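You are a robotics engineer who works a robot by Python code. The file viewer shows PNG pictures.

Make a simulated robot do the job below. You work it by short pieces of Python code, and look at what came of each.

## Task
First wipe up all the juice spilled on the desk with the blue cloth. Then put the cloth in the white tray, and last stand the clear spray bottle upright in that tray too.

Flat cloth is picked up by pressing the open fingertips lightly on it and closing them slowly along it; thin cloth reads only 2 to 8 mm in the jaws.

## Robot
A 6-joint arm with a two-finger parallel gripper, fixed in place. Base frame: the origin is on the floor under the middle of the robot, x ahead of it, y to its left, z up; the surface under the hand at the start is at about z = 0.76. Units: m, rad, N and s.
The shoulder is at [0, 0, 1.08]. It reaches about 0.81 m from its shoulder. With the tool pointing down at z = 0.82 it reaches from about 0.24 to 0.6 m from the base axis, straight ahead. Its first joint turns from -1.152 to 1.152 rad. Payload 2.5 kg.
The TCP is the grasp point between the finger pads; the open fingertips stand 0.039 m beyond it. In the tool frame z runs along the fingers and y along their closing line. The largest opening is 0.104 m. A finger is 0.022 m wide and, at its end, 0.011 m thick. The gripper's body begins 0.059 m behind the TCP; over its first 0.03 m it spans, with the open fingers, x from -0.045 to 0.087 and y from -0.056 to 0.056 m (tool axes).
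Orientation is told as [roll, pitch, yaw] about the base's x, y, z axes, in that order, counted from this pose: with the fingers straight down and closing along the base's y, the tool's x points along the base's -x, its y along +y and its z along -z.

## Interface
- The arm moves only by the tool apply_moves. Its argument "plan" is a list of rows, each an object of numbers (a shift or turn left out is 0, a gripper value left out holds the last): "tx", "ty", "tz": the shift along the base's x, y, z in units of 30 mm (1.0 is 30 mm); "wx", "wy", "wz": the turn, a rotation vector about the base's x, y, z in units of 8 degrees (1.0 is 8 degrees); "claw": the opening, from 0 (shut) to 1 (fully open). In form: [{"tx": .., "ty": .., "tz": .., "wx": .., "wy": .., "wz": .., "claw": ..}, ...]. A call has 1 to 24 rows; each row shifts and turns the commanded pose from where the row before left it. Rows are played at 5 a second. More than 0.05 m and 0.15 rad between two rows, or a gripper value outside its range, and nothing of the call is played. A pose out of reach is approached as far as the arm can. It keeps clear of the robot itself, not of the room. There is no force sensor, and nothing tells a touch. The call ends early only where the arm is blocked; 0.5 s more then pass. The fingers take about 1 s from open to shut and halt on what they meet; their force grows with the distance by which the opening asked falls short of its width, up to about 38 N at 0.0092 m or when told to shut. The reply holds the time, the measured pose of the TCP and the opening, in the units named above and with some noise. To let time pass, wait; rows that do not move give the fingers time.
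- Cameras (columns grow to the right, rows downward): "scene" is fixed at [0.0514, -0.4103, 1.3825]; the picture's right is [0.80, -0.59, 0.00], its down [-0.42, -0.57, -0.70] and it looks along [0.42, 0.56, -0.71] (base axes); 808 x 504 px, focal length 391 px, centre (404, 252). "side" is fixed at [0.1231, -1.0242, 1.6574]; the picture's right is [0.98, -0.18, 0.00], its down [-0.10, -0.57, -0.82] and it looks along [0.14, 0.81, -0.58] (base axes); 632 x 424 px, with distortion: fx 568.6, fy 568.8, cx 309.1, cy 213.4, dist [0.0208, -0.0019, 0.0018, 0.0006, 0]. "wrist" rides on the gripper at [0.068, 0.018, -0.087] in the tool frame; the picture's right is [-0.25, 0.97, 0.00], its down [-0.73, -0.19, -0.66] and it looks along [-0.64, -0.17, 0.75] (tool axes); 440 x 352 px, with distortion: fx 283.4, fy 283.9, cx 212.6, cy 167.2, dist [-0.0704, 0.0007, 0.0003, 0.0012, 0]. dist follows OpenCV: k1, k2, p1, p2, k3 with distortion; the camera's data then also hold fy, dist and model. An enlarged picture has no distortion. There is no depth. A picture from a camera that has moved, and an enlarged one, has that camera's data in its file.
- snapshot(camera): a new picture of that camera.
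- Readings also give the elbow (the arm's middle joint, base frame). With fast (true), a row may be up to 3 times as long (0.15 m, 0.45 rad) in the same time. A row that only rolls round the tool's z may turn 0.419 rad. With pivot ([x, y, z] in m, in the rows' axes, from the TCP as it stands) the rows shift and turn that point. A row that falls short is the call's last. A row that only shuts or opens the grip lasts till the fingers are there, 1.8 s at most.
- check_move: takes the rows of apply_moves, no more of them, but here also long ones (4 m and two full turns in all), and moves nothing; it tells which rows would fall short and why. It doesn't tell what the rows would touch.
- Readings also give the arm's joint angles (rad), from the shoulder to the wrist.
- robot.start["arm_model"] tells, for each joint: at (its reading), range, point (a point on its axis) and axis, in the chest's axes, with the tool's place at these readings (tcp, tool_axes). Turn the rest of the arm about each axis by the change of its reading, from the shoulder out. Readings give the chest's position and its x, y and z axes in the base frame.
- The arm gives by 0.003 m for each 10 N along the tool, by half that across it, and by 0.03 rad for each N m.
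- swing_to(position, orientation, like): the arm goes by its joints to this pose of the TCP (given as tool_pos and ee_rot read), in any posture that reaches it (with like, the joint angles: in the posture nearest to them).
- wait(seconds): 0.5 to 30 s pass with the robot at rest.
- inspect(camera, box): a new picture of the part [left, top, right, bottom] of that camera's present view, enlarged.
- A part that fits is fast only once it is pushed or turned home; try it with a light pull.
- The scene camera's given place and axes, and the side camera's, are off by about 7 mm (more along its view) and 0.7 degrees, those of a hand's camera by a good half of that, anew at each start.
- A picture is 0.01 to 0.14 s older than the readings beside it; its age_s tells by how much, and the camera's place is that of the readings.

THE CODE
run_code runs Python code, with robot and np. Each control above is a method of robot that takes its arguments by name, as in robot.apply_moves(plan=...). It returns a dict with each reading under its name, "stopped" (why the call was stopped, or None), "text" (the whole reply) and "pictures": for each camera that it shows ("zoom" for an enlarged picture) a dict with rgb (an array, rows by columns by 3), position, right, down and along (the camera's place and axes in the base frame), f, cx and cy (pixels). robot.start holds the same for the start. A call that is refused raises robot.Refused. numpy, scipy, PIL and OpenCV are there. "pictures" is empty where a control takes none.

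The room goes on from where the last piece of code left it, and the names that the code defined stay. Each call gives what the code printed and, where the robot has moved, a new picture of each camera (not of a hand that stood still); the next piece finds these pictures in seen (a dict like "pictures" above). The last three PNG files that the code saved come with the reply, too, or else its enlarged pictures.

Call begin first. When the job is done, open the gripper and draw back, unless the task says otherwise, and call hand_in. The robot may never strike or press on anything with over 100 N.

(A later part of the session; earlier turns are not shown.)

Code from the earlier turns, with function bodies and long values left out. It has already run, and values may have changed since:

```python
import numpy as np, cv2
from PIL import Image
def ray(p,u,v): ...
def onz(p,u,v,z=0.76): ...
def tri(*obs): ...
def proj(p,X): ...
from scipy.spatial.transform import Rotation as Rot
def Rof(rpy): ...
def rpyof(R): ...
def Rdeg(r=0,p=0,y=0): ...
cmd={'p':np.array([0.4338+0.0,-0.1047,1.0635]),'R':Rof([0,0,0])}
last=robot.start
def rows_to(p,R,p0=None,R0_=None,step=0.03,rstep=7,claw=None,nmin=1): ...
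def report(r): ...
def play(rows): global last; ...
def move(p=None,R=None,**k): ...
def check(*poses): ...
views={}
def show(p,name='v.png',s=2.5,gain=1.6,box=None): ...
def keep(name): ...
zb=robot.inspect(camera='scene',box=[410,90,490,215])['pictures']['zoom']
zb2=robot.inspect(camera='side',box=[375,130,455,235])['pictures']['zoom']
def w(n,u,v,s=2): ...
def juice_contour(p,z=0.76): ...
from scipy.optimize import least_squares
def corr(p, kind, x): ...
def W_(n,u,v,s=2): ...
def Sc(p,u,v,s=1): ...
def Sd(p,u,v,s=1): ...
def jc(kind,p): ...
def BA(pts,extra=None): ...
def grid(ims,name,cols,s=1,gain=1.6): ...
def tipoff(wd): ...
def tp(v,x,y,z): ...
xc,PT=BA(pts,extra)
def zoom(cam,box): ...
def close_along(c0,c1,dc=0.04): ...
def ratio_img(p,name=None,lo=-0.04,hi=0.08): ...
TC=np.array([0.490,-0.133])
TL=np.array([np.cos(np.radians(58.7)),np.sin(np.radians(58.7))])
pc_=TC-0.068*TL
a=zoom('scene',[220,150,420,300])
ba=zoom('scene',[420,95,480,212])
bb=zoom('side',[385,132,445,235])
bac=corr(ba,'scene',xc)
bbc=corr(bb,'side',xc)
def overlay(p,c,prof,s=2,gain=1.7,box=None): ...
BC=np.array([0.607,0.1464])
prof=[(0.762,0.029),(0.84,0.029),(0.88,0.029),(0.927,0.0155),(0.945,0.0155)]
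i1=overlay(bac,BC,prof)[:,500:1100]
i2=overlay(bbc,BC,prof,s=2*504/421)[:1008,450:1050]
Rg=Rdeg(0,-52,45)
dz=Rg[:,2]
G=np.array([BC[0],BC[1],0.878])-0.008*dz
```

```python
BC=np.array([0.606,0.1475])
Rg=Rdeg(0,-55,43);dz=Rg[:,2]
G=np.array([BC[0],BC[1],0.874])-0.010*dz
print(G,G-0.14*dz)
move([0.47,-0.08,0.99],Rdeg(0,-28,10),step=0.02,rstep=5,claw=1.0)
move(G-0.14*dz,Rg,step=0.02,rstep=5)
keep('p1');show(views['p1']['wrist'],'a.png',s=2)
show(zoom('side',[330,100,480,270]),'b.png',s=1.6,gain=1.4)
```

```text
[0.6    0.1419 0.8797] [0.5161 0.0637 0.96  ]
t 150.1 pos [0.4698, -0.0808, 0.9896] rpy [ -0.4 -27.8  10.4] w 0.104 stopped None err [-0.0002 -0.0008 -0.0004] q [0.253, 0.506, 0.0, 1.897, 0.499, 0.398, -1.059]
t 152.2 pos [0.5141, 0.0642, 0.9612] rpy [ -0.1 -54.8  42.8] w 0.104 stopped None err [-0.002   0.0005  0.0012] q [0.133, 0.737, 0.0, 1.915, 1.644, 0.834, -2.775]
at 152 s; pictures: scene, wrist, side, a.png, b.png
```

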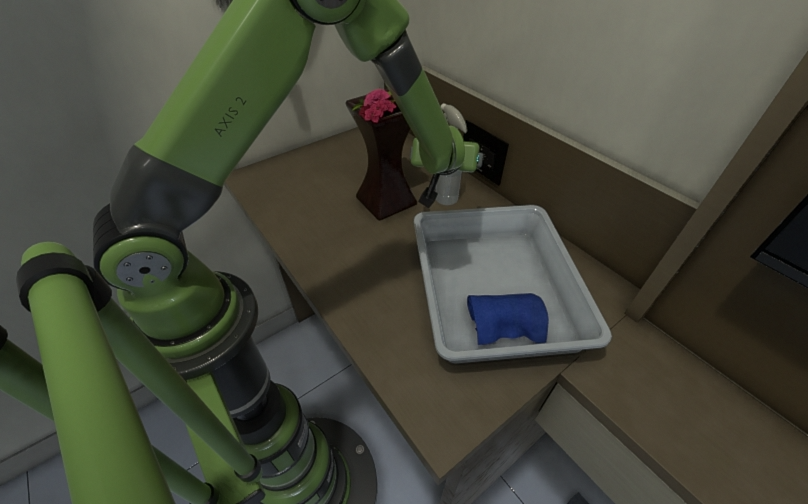

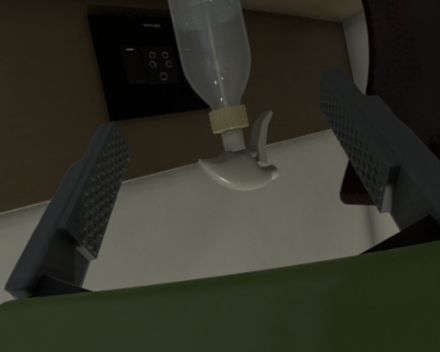

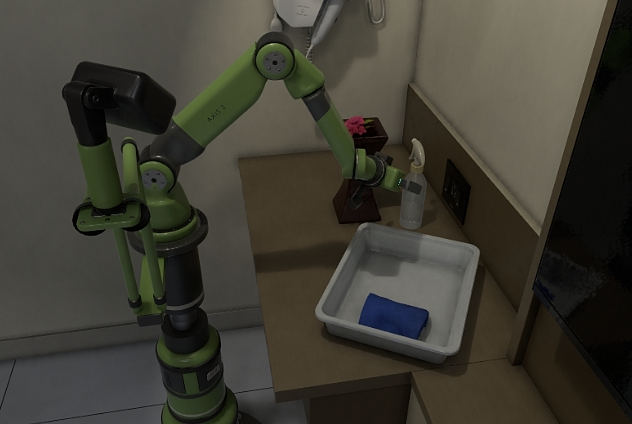

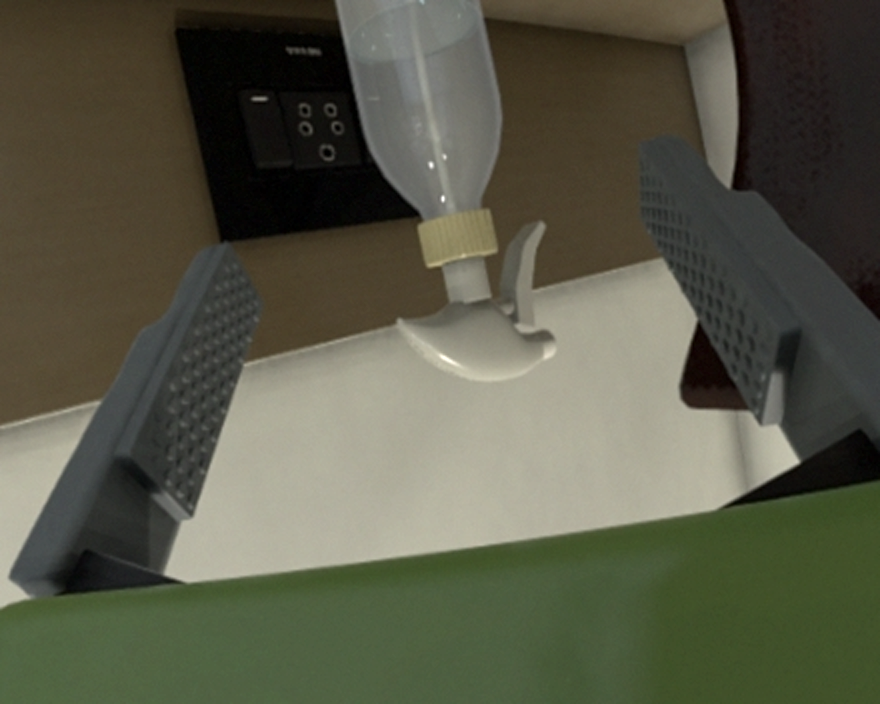

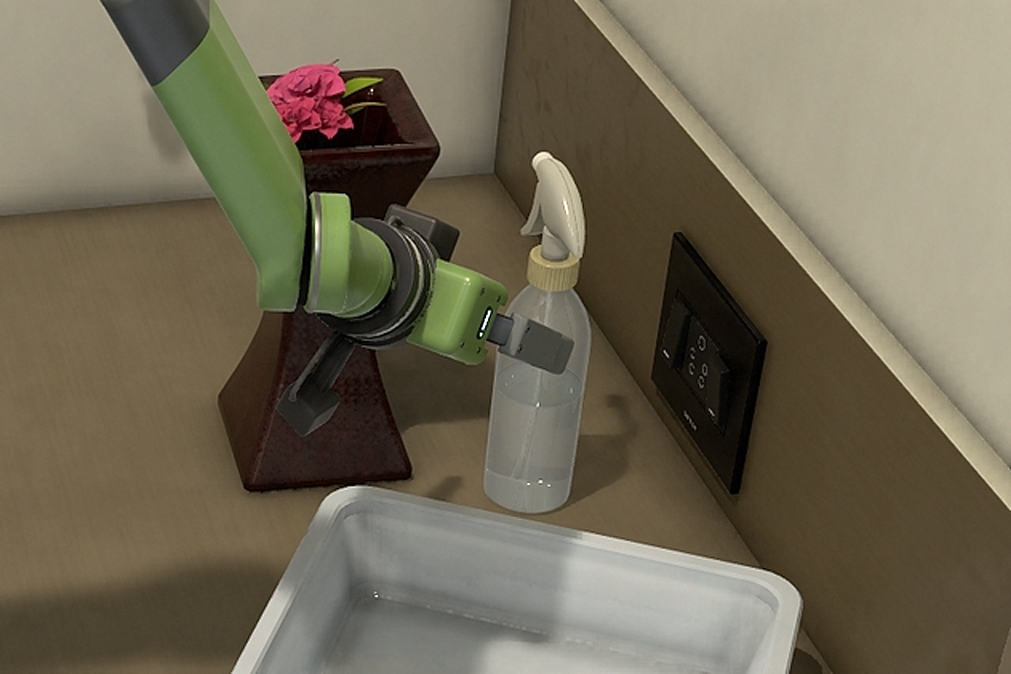

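```python
pw=corr(views['p1']['wrist'],'wrist',xc)
print('collar',tri((pw,)+w('p1',458,238)[1:],(corr(zb,'scene',xc),540/1.3,246/1.3),(corr(zb2,'side',xc),485/1.5,226/1.5)))
n=Rg[:,1]
for (u,v) in [(352,90),(498,90)]:
    o,d=ray(pw,(u+.5)/2-.5,(v+.5)/2-.5);dd=d[:2]/np.linalg.norm(d[:2]);print('edge dist',np.cross(np.r_[dd,0],np.r_[BC-o[:2],0])[2])
Image.fromarray(overlay(pw,BC,[(0.84,0.0295),(0.874,0.0295),(0.927,0.0155),(0.945,0.0155)])).save('a.png')
AM=robot.start['arm_model'];act=[0,1,3,4,5,6]
def FK(q,full=False):
    R=np.eye(3);t=np.zeros(3);P=[]
    for i in range(7):
        if i==2: continue
        a=np.array(AM['axis'][i]);a=a/np.linalg.norm(a);p=np.array(AM['point'][i]);Ri=Rot.from_rotvec(a*(q[i]-AM['at'][i])).as_matrix()
        P.append(R@p+t+[0,0,1.08])
        t=t+R@(p-Ri@p);R=R@Ri
    out=(R@np.array(AM['tcp'])+t+[0,0,1.08],R@np.array(AM['tool_axes']).T)
    return out+(np.array(P),) if full else out
def IK(p,R,q0):
    q=np.array(q0,float)
    def f(x):
        q[act]=x;pp,RR=FK(q);return np.r_[pp-p,0.2*Rot.from_matrix(RR@R.T).as_rotvec()]
    s=least_squares(f,q[act].copy());q[act]=s.x;return q.copy(),np.linalg.norm(s.fun)
print(FK(last['joint angles'])[0],last['tool_pos'])
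def trace(poses,q=None,n=4):
    q=last['joint angles'] if q is None else q;p0,Ra=cmd['p'],cmd['R']
    for p,R in poses:
        rv=Rot.from_matrix(R@Ra.T).as_rotvec()
        for s in np.linspace(0,1,n+1)[1:]:
            q,e=IK(p0+(np.array(p)-p0)*s,Rot.from_rotvec(rv*s).as_matrix()@Ra,q)
            print((p0+(np.array(p)-p0)*s).round(3),q.round(2),round(e,4))
        p0,Ra=np.array(p),R;print('-')
BP=TC+0.06*TL;print(BP)
R2=Rdeg(0,-55,25)
GP=np.r_[BP,0.874]-0.01*R2[:,2]
trace([(G,Rg),(G+[0.005,-0.045,0.04],Rg),(G+[0.0,-0.06,0.11],Rdeg(0,-55,40)),(GP+[0,0,0.11],R2),(GP,R2),(GP-0.12*R2[:,2],R2)],n=2)
```

```text
collar (array([0.6079, 0.1481, 0.9354]), [0.0002, 0.0003, 0.0005])
edge dist 0.03076212258441935
edge dist -0.027608748361501595
[0.5148 0.0636 0.9603] [0.5141, 0.0642, 0.9612]
[ 0.5212 -0.0817]
[0.558 0.103 0.92 ] [ 0.03  0.91  0.    1.72  1.74  0.78 -2.75] 0.0
[0.6   0.142 0.88 ] [-0.05  1.08  0.    1.47  1.77  0.7  -2.65] 0.0
-
[0.603 0.119 0.9  ] [-0.01  1.04  0.    1.48  1.66  0.71 -2.57] 0.0
[0.605 0.097 0.92 ] [ 0.04  1.    0.    1.48  1.55  0.73 -2.5 ] 0.0
-
[0.603 0.089 0.955] [ 0.05  0.91  0.    1.52  1.5   0.71 -2.41] 0.0
[0.6   0.082 0.99 ] [ 0.06  0.83  0.    1.54  1.43  0.69 -2.3 ] 0.0
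-
[ 0.557 -0.002  0.99 ] [ 0.22  0.73  0.    1.77  1.58  0.74 -2.53] 0.0
[ 0.514 -0.085  0.99 ] [ 0.41  0.66  0.    1.92  1.6   0.8  -2.66] 0.0
-
[ 0.514 -0.085  0.935] [ 0.41  0.8   0.    1.92  1.75  0.85 -2.89] 0.0
[ 0.514 -0.085  0.88 ] [ 0.41  0.95  0.    1.88  1.84  0.91 -3.06] 0.0
-
[ 0.469 -0.106  0.914] [ 0.52  0.82  0.    2.04  1.73  0.95 -3.08] 0.0
[ 0.425 -0.127  0.949] [ 0.64  0.68  0.    2.16  1.59  0.99 -3.05] 0.0
-
at 152 s; pictures: a.png
```

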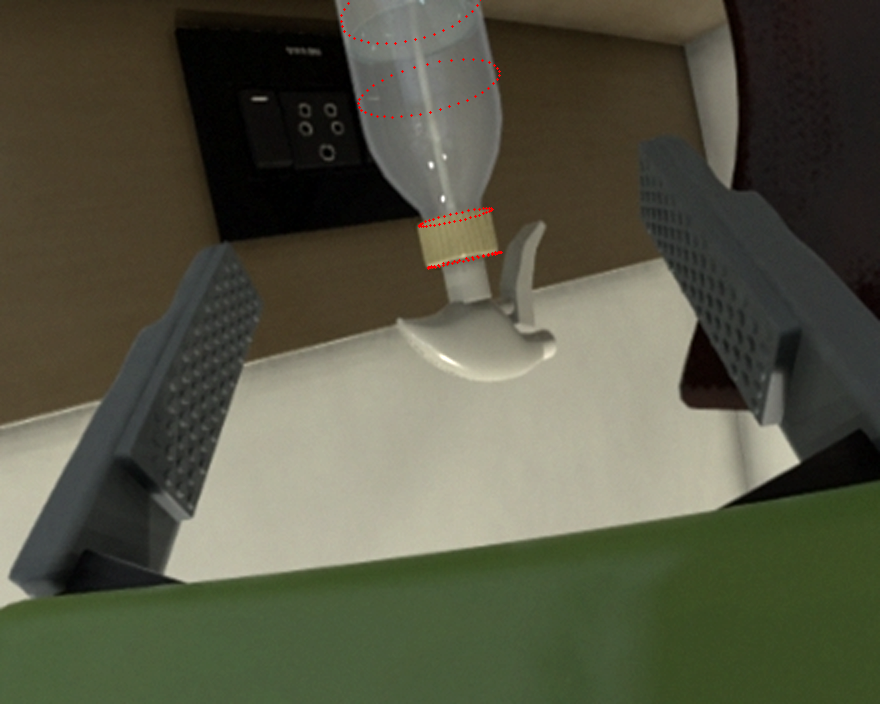

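```python
TS=np.array([TL[1],-TL[0]])
for sh in [0,0.035]:
  BP=TC+0.065*TL+sh*TS
  for th in [55,48]:
    for ph in [20,35,50,60,70]:
        R2=Rdeg(0,-th,ph);GP=np.r_[BP,0.878]-0.01*R2[:,2]
        q,e=IK(GP,R2,[0.4,0.9,0,1.8,1.7,0.9,-2.8]);q2,e2=IK(GP-0.12*R2[:,2],R2,q)
        print(BP.round(3),th,ph,q.round(2),round(e,4),'| back',q2.round(2))
```

```text
[ 0.524 -0.077] 55 20 [ 0.37  0.93  0.    1.93  2.01  0.89 -3.11] 0.0 | back [ 0.58  0.65  0.    2.24  1.78  0.96 -3.12]
[ 0.524 -0.077] 55 35 [ 0.45  0.98  0.    1.77  1.53  0.95 -2.92] 0.0 | back [ 0.67  0.74  0.    1.97  1.25  1.06 -2.89]
[ 0.524 -0.077] 55 50 [ 0.48  1.05  0.    1.55  1.09  1.11 -2.78] 0.0 | back [ 0.7   0.86  0.    1.64  0.82  1.28 -2.77]
[ 0.524 -0.077] 55 60 [ 0.49  1.11  0.    1.38  0.84  1.27 -2.74] 0.0 | back [ 0.69  0.97  0.    1.38  0.58  1.49 -2.75]
[ 0.524 -0.077] 55 70 [ 0.49  1.19  0.    1.18  0.61  1.46 -2.74] 0.0 | back [ 0.67  1.11  0.    1.06  0.36  1.76 -2.77]
[ 0.524 -0.077] 48 20 [ 0.34  0.89  0.    1.89  1.95  0.69 -2.9 ] 0.0 | back [ 0.52  0.57  0.    2.17  1.69  0.74 -2.82]
[ 0.524 -0.077] 48 35 [ 0.41  0.94  0.    1.75  1.44  0.8  -2.71] 0.0 | back [ 0.61  0.67  0.    1.94  1.15  0.92 -2.64]
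[ 0.524 -0.077] 48 50 [ 0.45  1.    0.    1.55  1.01  0.99 -2.61] 0.0 | back [ 0.64  0.8   0.    1.63  0.75  1.18 -2.58]
[ 0.524 -0.077] 48 60 [ 0.46  1.06  0.    1.39  0.78  1.16 -2.6 ] 0.0 | back [ 0.64  0.9   0.    1.4   0.53  1.4  -2.61]
[ 0.524 -0.077] 48 70 [ 0.46  1.13  0.    1.22  0.57  1.35 -2.63] 0.0 | back [ 0.62  1.03  0.    1.11  0.32  1.65 -2.66]
[ 0.554 -0.096] 55 20 [ 0.39  0.97  0.    1.78  1.92  0.82 -2.95] 0.0 | back [ 0.58  0.69  0.    2.1   1.72  0.91 -2.99]
[ 0.554 -0.096] 55 35 [ 0.45  1.03  0.    1.6   1.42  0.94 -2.75] 0.0 | back [ 0.66  0.79  0.    1.82  1.18  1.06 -2.77]
[ 0.554 -0.096] 55 50 [ 0.49  1.12  0.    1.36  0.99  1.15 -2.64] 0.0 | back [ 0.69  0.94  0.    1.46  0.76  1.33 -2.67]
[ 0.554 -0.096] 55 60 [ 0.5   1.2   0.    1.16  0.75  1.34 -2.62] 0.0 | back [ 0.68  1.07  0.    1.15  0.52  1.58 -2.66]
[ 0.554 -0.096] 55 70 [ 0.49  1.3   0.    0.91  0.53  1.57 -2.64] 0.0 | back [ 0.66  1.26  0.    0.72  0.28  1.91 -2.7 ]
[ 0.554 -0.096] 48 20 [ 0.36  0.94  0.    1.73  1.8   0.64 -2.71] 0.0 | back [ 0.52  0.63  0.    2.03  1.58  0.72 -2.67]
[ 0.554 -0.096] 48 35 [ 0.42  1.    0.    1.57  1.29  0.81 -2.54] 0.0 | back [ 0.6   0.73  0.    1.78  1.06  0.94 -2.52]
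[ 0.554 -0.096] 48 50 [ 0.46  1.08  0.    1.35  0.9   1.05 -2.48] 0.0 | back [ 0.63  0.88  0.    1.45  0.68  1.24 -2.5 ]
[ 0.554 -0.096] 48 60 [ 0.46  1.15  0.    1.17  0.67  1.24 -2.5 ] 0.0 | back [ 0.63  1.    0.    1.17  0.46  1.49 -2.53]
[ 0.554 -0.096] 48 70 [ 0.46  1.25  0.    0.95  0.47  1.47 -2.55] 0.0 | back [ 0.62  1.17  0.    0.8   0.24  1.8  -2.6 ]
at 152 s; pictures: none, as the robot has not moved
```

```python
BC=np.array([0.6072,0.1472])
G=np.array([BC[0],BC[1],0.874])-0.010*dz
move(G-0.06*dz,Rg,step=0.012)
b1=zoom('side',[350,125,470,250])
move(G-0.02*dz,Rg,step=0.008)
b2=zoom('side',[350,125,470,250])
grid([b1['rgb'],b2['rgb']],'g.png',2,s=1.2)
show(zoom('scene',[400,90,510,230]),'a.png',s=1.4)
```

```text
t 154.1 pos [0.5636, 0.1073, 0.913] rpy [  0.1 -54.8  43. ] w 0.104 stopped None err [-0.0017 -0.0008 -0.0012] q [0.019, 0.934, 0.0, 1.686, 1.74, 0.766, -2.735]
t 155.5 pos [0.5898, 0.1307, 0.8901] rpy [  0.1 -54.8  43. ] w 0.104 stopped None err [ 0.0006  0.0003 -0.0011] q [-0.03, 1.038, 0.0, 1.538, 1.749, 0.719, -2.667]
at 155 s; pictures: scene, wrist, side, g.png, a.png
```

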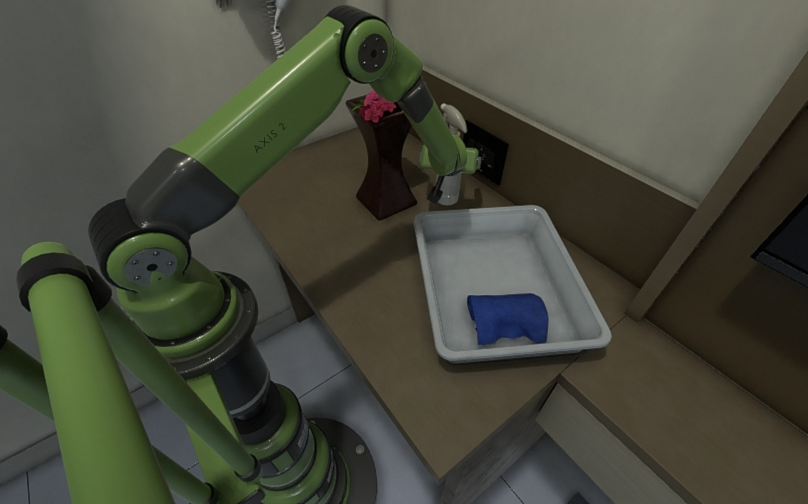

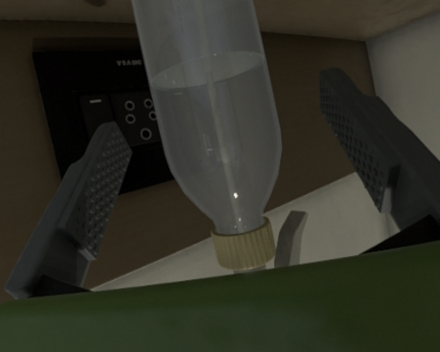

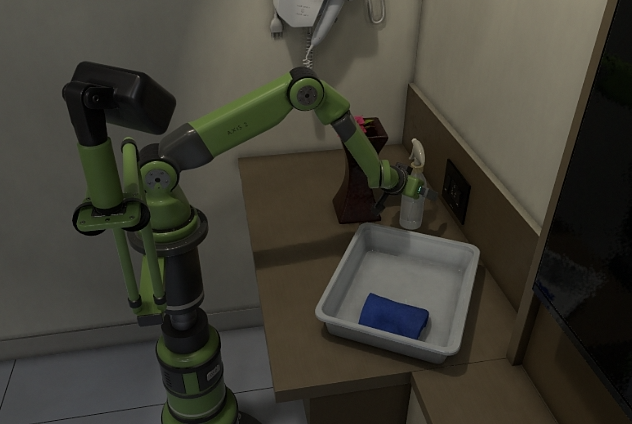

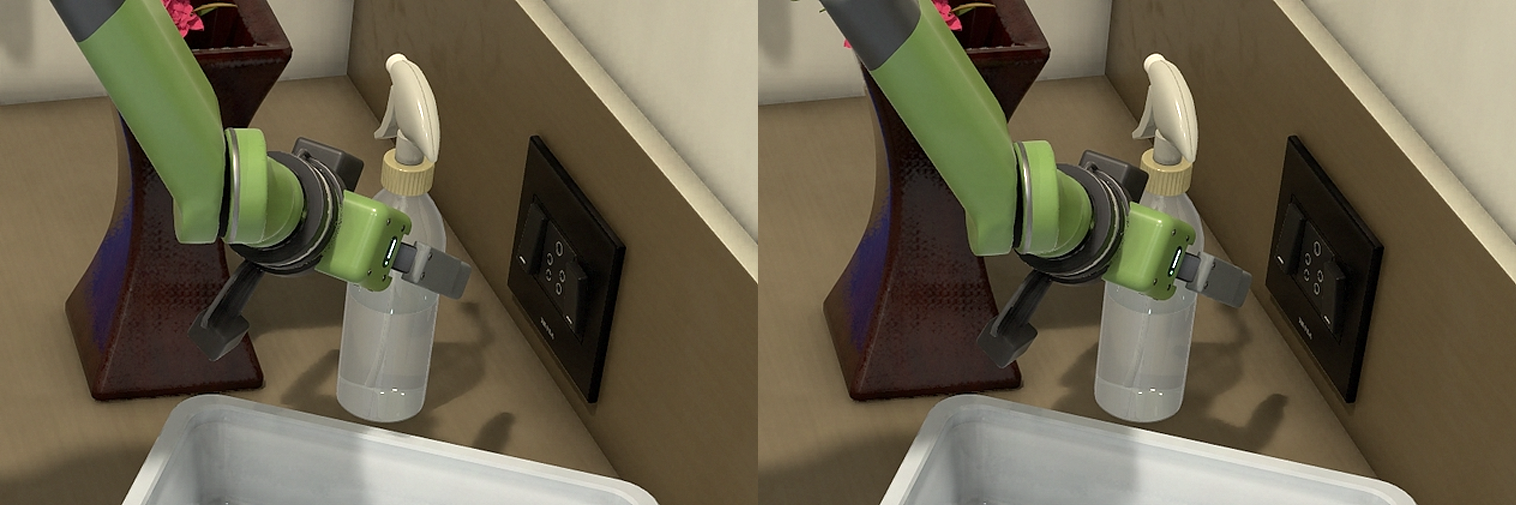

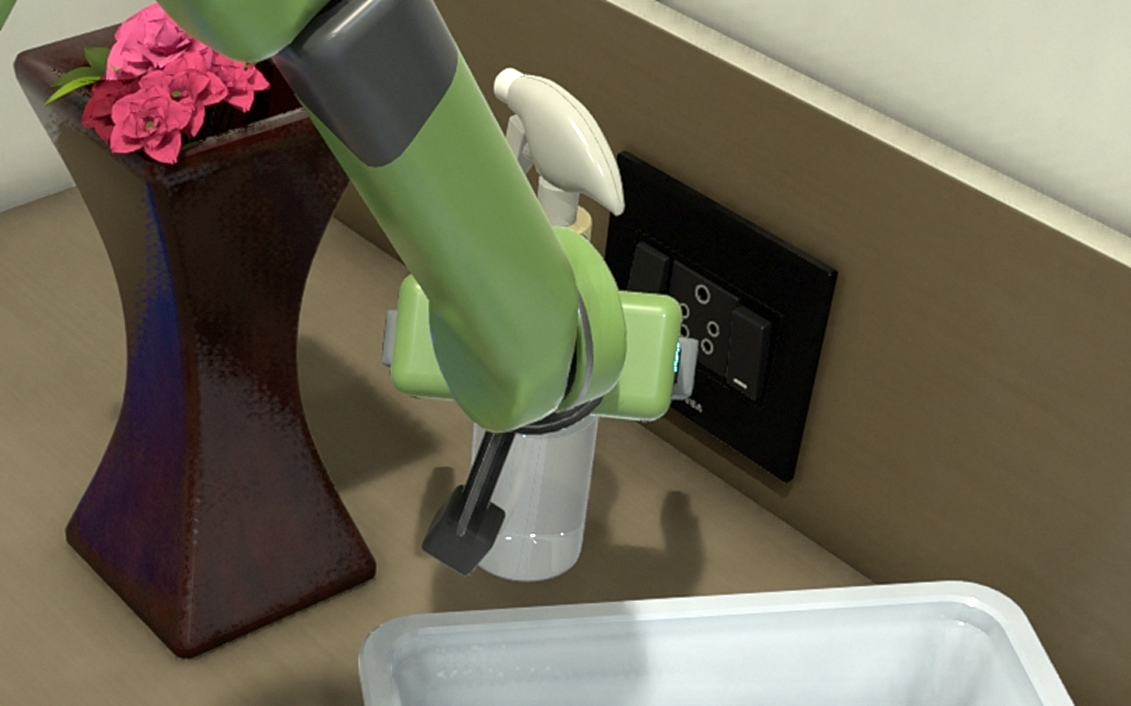

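```python
G=np.array([BC[0],BC[1],0.874])-0.006*dz
move(G,Rg,step=0.006)
play([dict(claw=0.85),dict(claw=0.72)])
keep('p2');pw=corr(views['p2']['wrist'],'wrist',xc)
Image.fromarray(overlay(pw,BC,[(0.84,0.0295),(0.874,0.0295),(0.927,0.0155),(0.945,0.0155)])).save('a.png')
show(zoom('side',[350,125,470,250]),'b.png',s=1.5)
```

```text
t 156.6 pos [0.603, 0.1444, 0.8772] rpy [  0.1 -54.8  43.1] w 0.104 stopped None err [-0.0006  0.0006 -0.0002] q [-0.058, 1.098, 0.0, 1.452, 1.754, 0.691, -2.627]
t 157.6 pos [0.603, 0.1447, 0.8771] rpy [ -0.1 -54.8  43.1] w 0.0743 stopped None err [-0.0006  0.0009 -0.0003] q [-0.059, 1.098, 0.0, 1.45, 1.756, 0.691, -2.627]
at 158 s; pictures: scene, wrist, side, a.png, b.png
```

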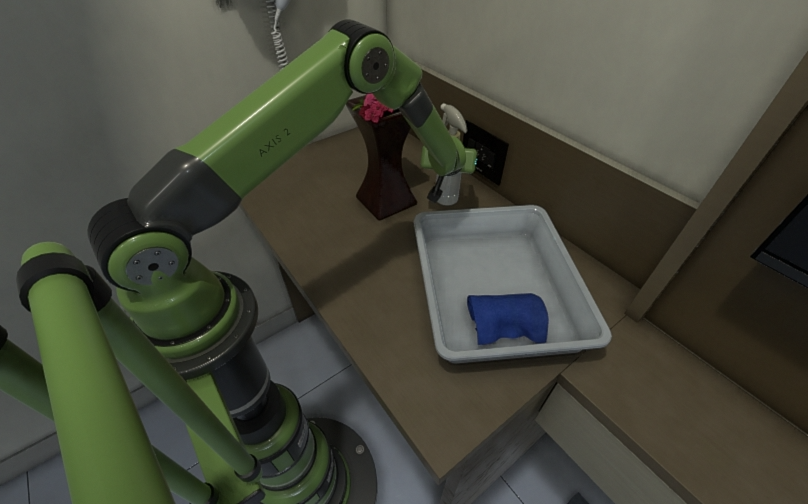

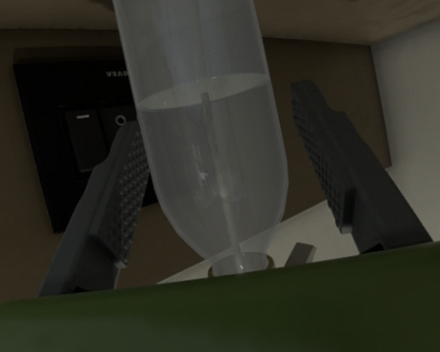

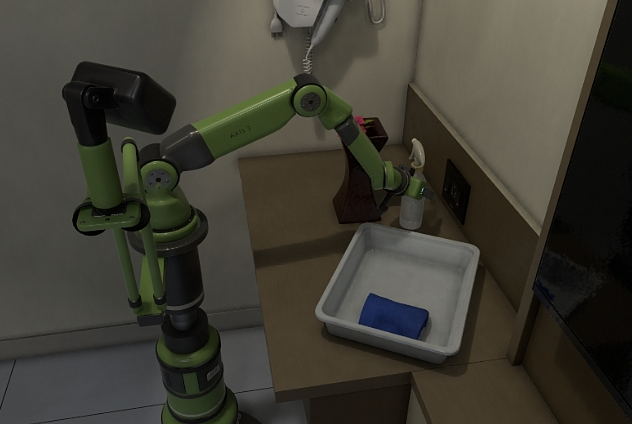

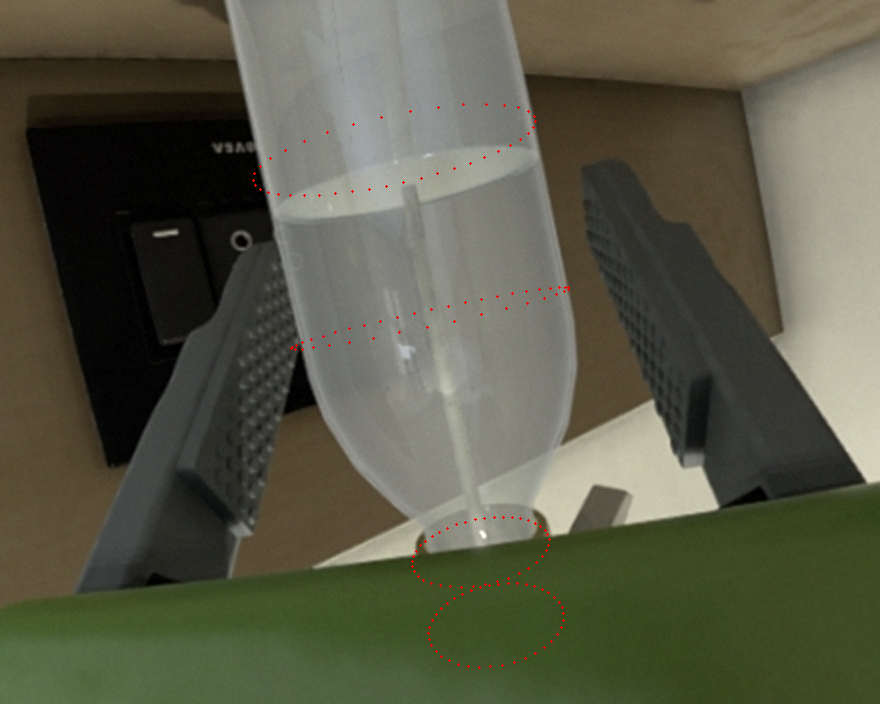

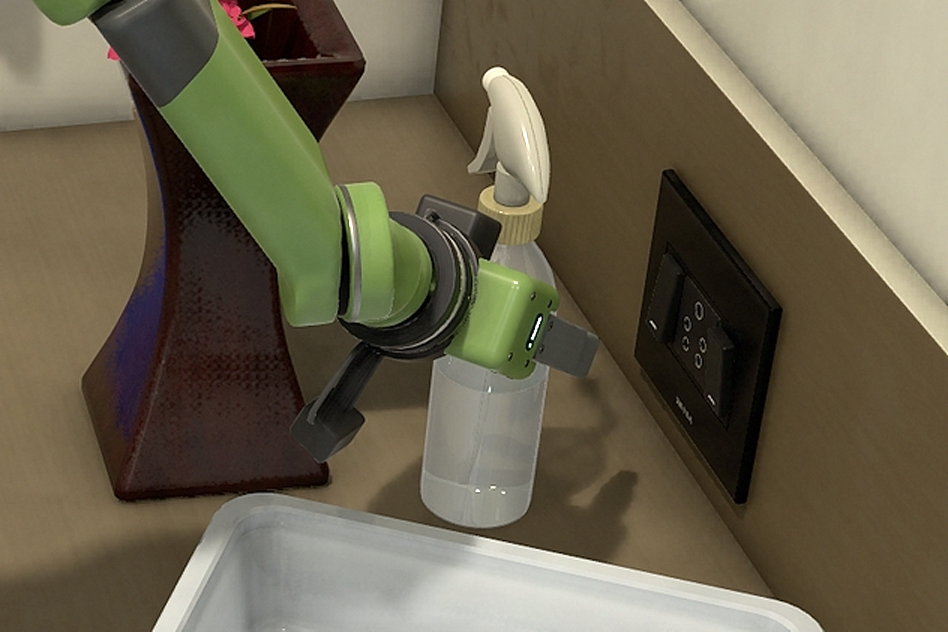

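```python
play([dict(claw=c) for c in [0.68,0.64,0.60,0.56,0.52,0.48]])
keep('p3');gz=last['tool_pos'][2];gR=Rof(last['ee_rot'])
move(G+[0.002,-0.004,0.022],Rg,step=0.005)
keep('p4')
grid([views['p3']['wrist']['rgb'],views['p4']['wrist']['rgb']],'g.png',2,s=1.5)
show(zoom('side',[350,115,470,240]),'b.png',s=1.5)
```

```text
t 160.0 pos [0.6032, 0.1445, 0.8772] rpy [  0.2 -54.8  43.1] w 0.0574 stopped None err [-0.0004  0.0007 -0.0002] q [-0.058, 1.098, 0.0, 1.45, 1.754, 0.691, -2.625]
t 161.4 pos [0.6059, 0.1411, 0.8982] rpy [  0.1 -54.8  43.1] w 0.0574 stopped None err [ 0.0003  0.0013 -0.0012] q [-0.051, 1.051, 0.0, 1.456, 1.689, 0.679, -2.548]
at 161 s; pictures: scene, wrist, side, g.png, b.png
```

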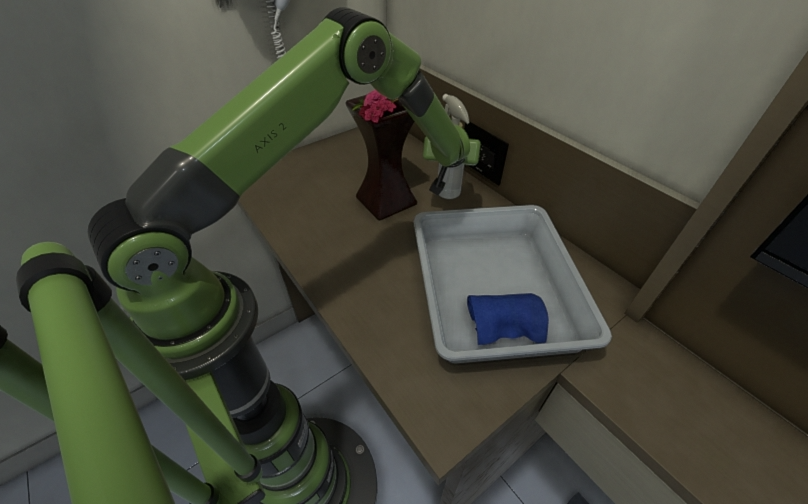

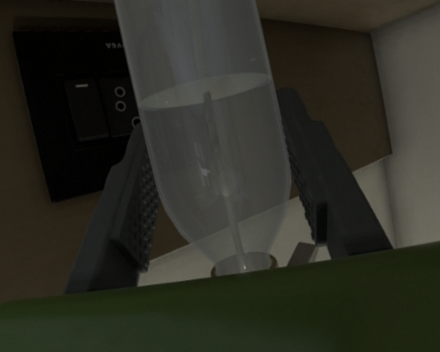

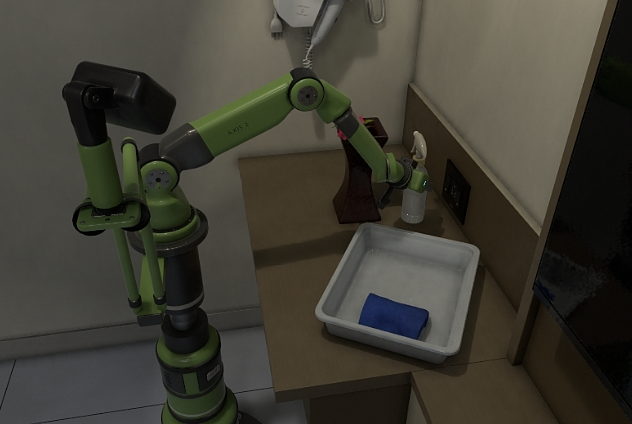

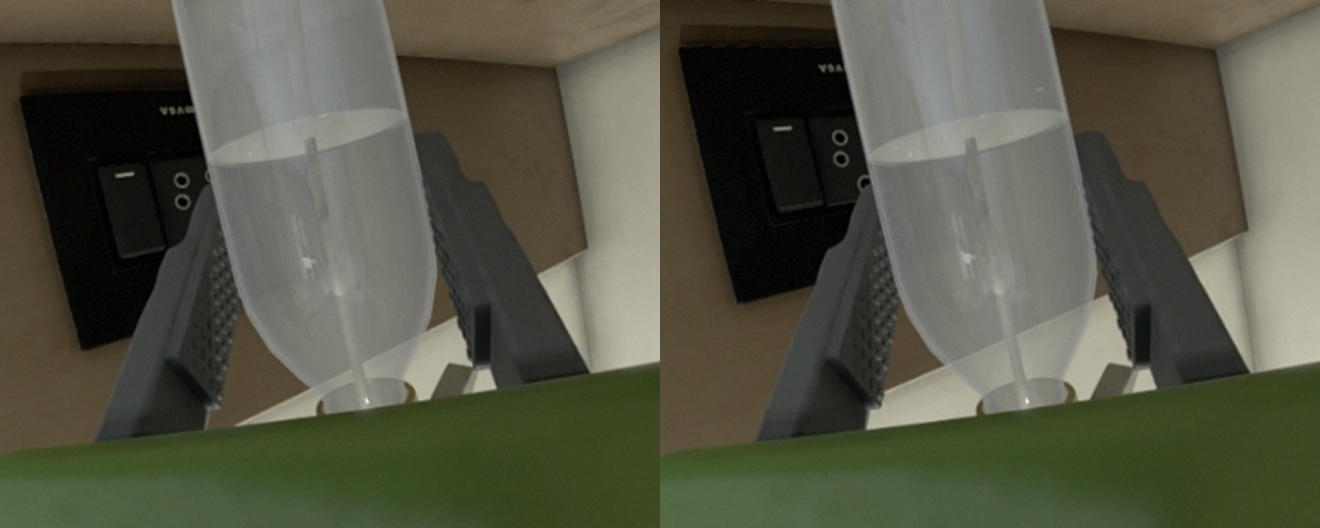

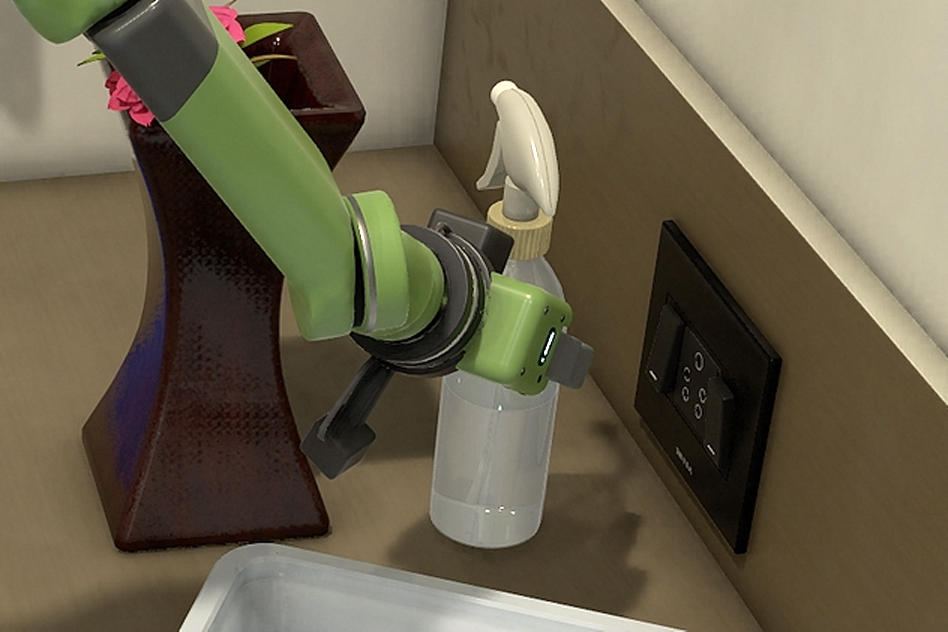

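```python
move(G+[0.008,-0.04,0.06],Rg,step=0.01)
move(G+[0.002,-0.055,0.115],Rg,step=0.01)
BP=TC+0.058*TL+0.02*TS;print(BP)
R2=Rdeg(0,-55,45);GP=np.r_[BP,0.874]-0.006*R2[:,2]
move(GP+[0,0,0.115],R2,step=0.012)
move(GP+[0,0,0.04],R2,step=0.01)
keep('p5')
show(zoom('side',[305,170,495,370]),'b.png',s=1.7,gain=1.3)
show(zoom('scene',[400,150,630,375]),'a.png',s=1.3,gain=1.3)
```

```text
t 163.1 pos [0.6114, 0.1037, 0.9356] rpy [  0.1 -54.8  43.1] w 0.0574 stopped None err [-0.0002 -0.0001 -0.0018] q [0.026, 0.977, 0.0, 1.445, 1.485, 0.716, -2.395]
t 164.8 pos [0.6053, 0.0893, 0.9919] rpy [  0.2 -54.8  43.1] w 0.0574 stopped None err [-0.0003  0.0005 -0.0005] q [0.058, 0.85, 0.0, 1.475, 1.319, 0.738, -2.232]
[ 0.5372 -0.0938]
t 168.6 pos [0.5345, -0.0979, 0.9928] rpy [  0.2 -54.7  44.6] w 0.0574 stopped None err [ 0.0008 -0.0006  0.0004] q [0.485, 0.815, 0.0, 1.553, 0.984, 1.11, -2.478]
t 170.6 pos [0.5327, -0.0969, 0.9168] rpy [  0.1 -54.9  44.9] w 0.0574 stopped None err [-0.001   0.0004 -0.0006] q [0.485, 0.979, 0.0, 1.552, 1.115, 1.072, -2.665]
at 171 s; pictures: scene, wrist, side, b.png, a.png
```

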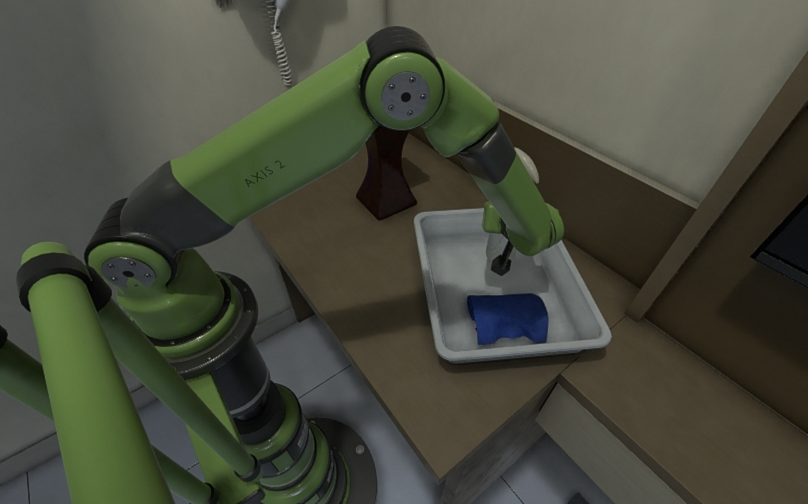

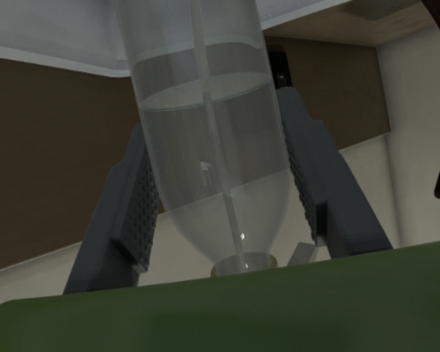

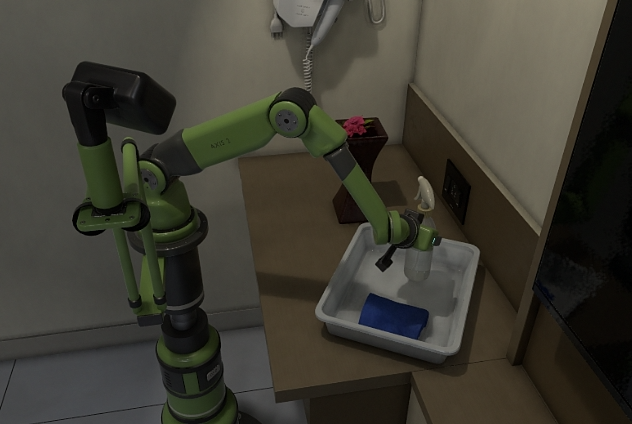

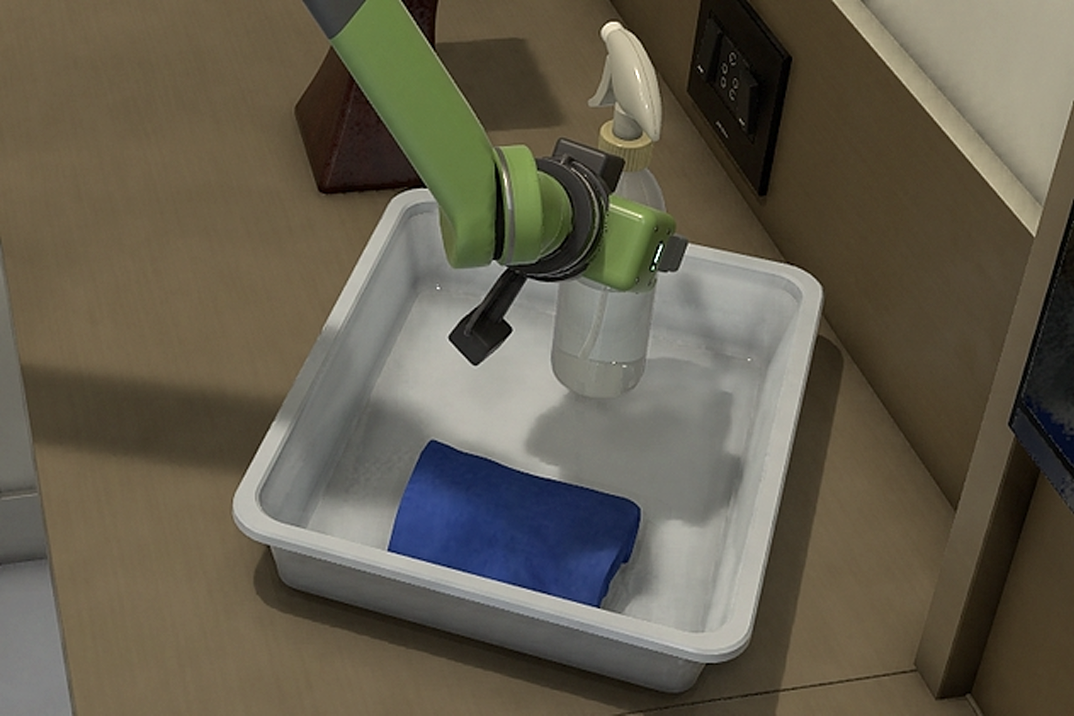

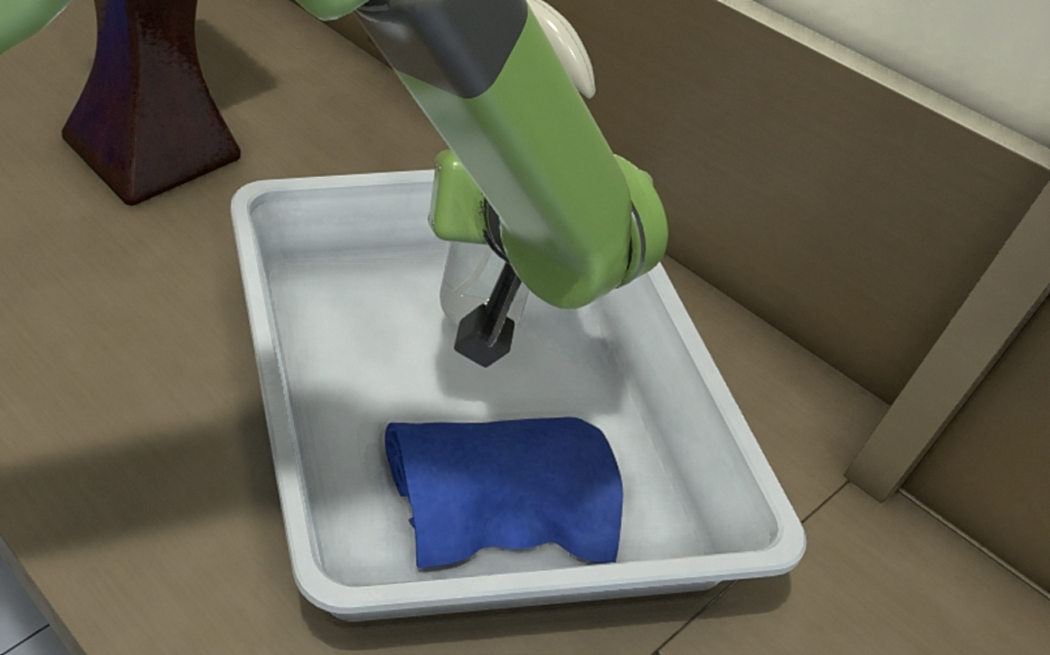

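```python
move(GP+[0,0,0.013],R2,step=0.006)
ims=[]
for h in [0.010,0.008,0.006,0.004,0.002,0.0]:
    r=move(GP+[0,0,h],R2);z_=zoom('side',[392,255,442,300]);ims.append(z_['rgb'][:,60:570])
    if r['tool_pos'][2]-cmd['p'][2]>0.0016: break
grid(ims,'g.png',3,s=0.9,gain=1.5)
```

```text
t 172.0 pos [0.5339, -0.0973, 0.8891] rpy [  0.1 -54.9  44.9] w 0.0574 stopped None err [ 0.0002  0.     -0.0013] q [0.485, 1.044, 0.0, 1.532, 1.152, 1.063, -2.719]
t 172.4 pos [0.5325, -0.098, 0.8866] rpy [  0.1 -54.9  44.9] w 0.0574 stopped None err [-0.0012 -0.0007 -0.0008] q [0.485, 1.051, 0.0, 1.529, 1.155, 1.063, -2.724]
t 173.0 pos [0.534, -0.0974, 0.8844] rpy [  0.1 -54.9  44.9] w 0.0574 stopped None err [ 0.0003 -0.0001 -0.001 ] q [0.485, 1.054, 0.0, 1.527, 1.157, 1.061, -2.728]
t 173.5 pos [0.5335, -0.0974, 0.8832] rpy [  0.1 -54.9  44.9] w 0.0574 stopped None err [-0.0002 -0.0001 -0.0002] q [0.487, 1.059, 0.0, 1.527, 1.159, 1.063, -2.731]
t 174.0 pos [0.5338, -0.0977, 0.8815] rpy [  0.2 -54.9  45. ] w 0.0574 stopped None err [ 0.0001 -0.0004  0.0001] q [0.487, 1.063, 0.0, 1.525, 1.161, 1.061, -2.735]
t 174.4 pos [0.5347, -0.0977, 0.8804] rpy [  0.1 -54.9  44.9] w 0.0574 stopped None err [ 0.001  -0.0004  0.001 ] q [0.487, 1.066, 0.0, 1.522, 1.162, 1.061, -2.737]
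t 175.1 pos [0.5349, -0.0979, 0.8803] rpy [  0.3 -55.   44.7] w 0.0574 stopped None err [ 0.0012 -0.0006  0.0029] q [0.487, 1.068, 0.0, 1.52, 1.161, 1.065, -2.735]
at 175 s; pictures: scene, wrist, side, g.png
```

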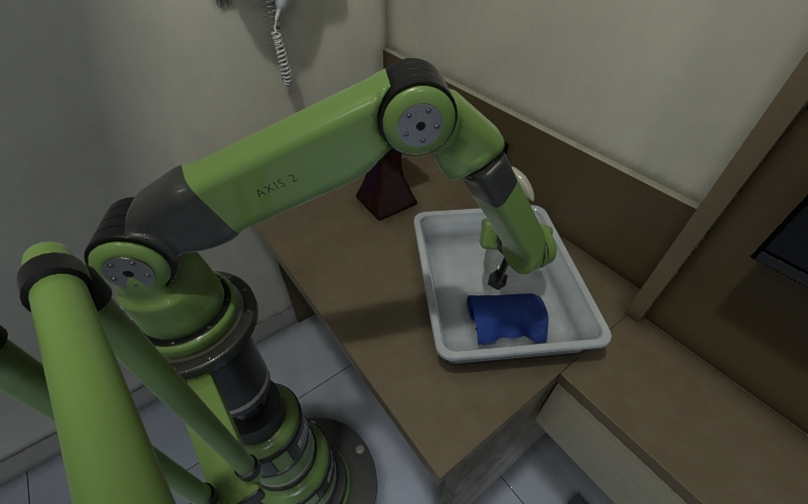

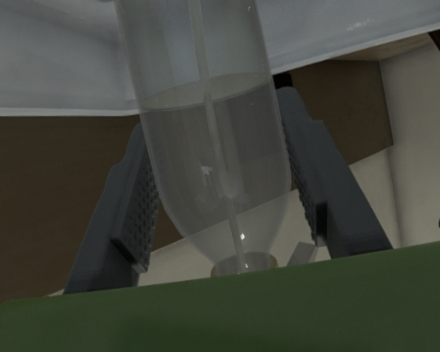

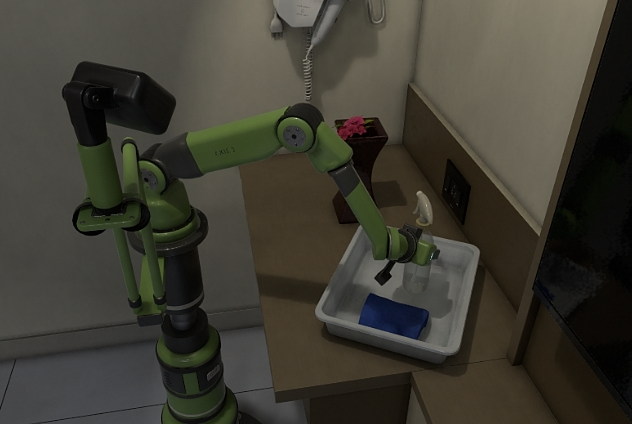

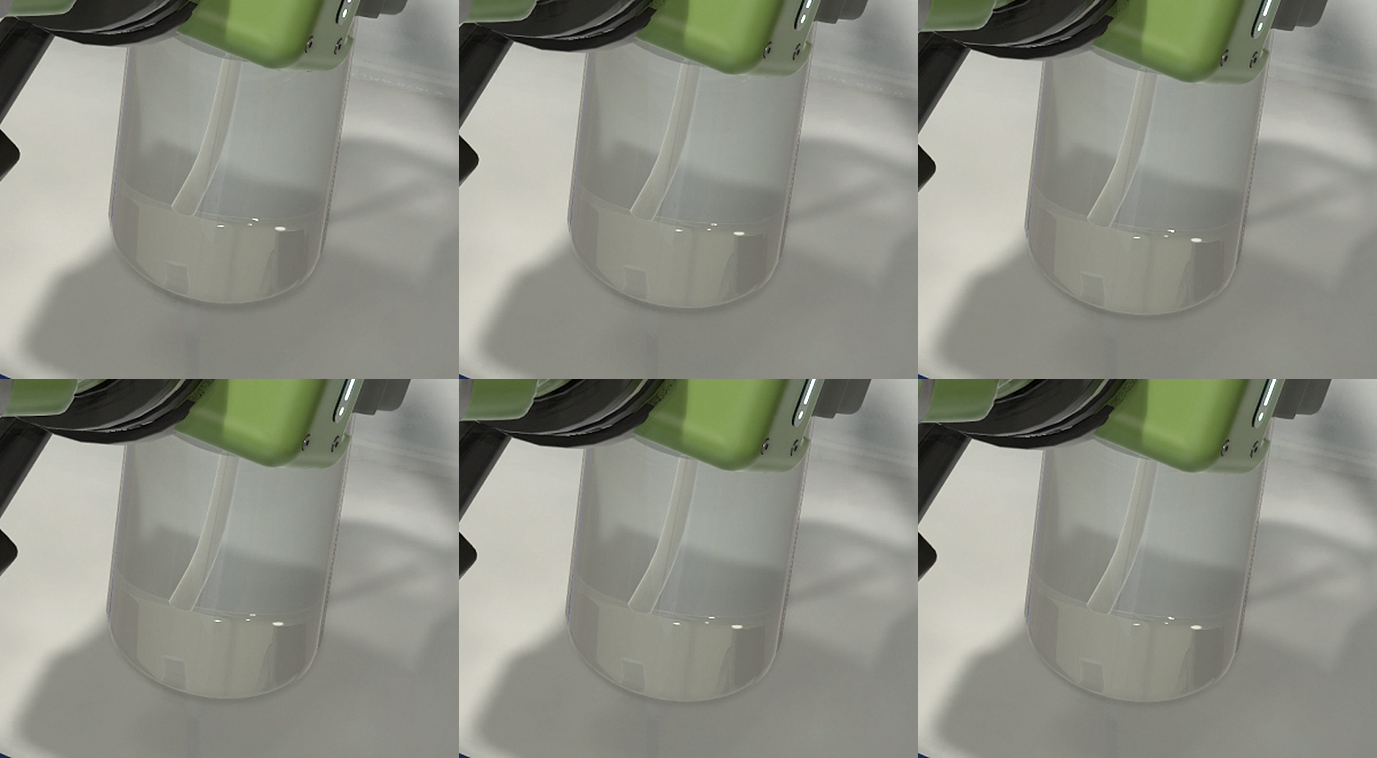

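```python
move(GP+[0,0,0.002],R2)
play([dict(claw=c) for c in [0.52,0.56,0.60,0.68,0.8,1.0]])
keep('p6');show(views['p6']['wrist'],'a.png',s=1.5)
move(GP+[0,0,0.002]-0.06*R2[:,2],R2,step=0.008)
move(GP+[0,0,0.005]-0.13*R2[:,2],R2,step=0.012)
show(zoom('side',[305,170,495,370]),'b.png',s=1.7,gain=1.3)
```

```text
t 175.5 pos [0.535, -0.0979, 0.8803] rpy [  0.4 -55.1  44.6] w 0.0574 stopped None err [ 0.0013 -0.0006  0.0009] q [0.487, 1.068, 0.0, 1.52, 1.161, 1.065, -2.733]
t 177.7 pos [0.5345, -0.0972, 0.8795] rpy [  0.4 -55.   44.6] w 0.1034 stopped None err [0.0008 0.0001 0.0001] q [0.487, 1.07, 0.0, 1.52, 1.161, 1.063, -2.735]
t 179.7 pos [0.4996, -0.131, 0.9141] rpy [  0.3 -55.   44.7] w 0.1034 stopped None err [0.0006 0.0011 0.0002] q [0.588, 0.962, 0.0, 1.611, 1.049, 1.131, -2.747]
t 181.3 pos [0.4571, -0.1728, 0.9559] rpy [  0.3 -54.9  44.7] w 0.1034 stopped None err [-0.0013 -0.0002 -0.0011] q [0.717, 0.848, 0.0, 1.663, 0.881, 1.237, -2.735]
at 181 s; pictures: scene, wrist, side, a.png, b.png
```

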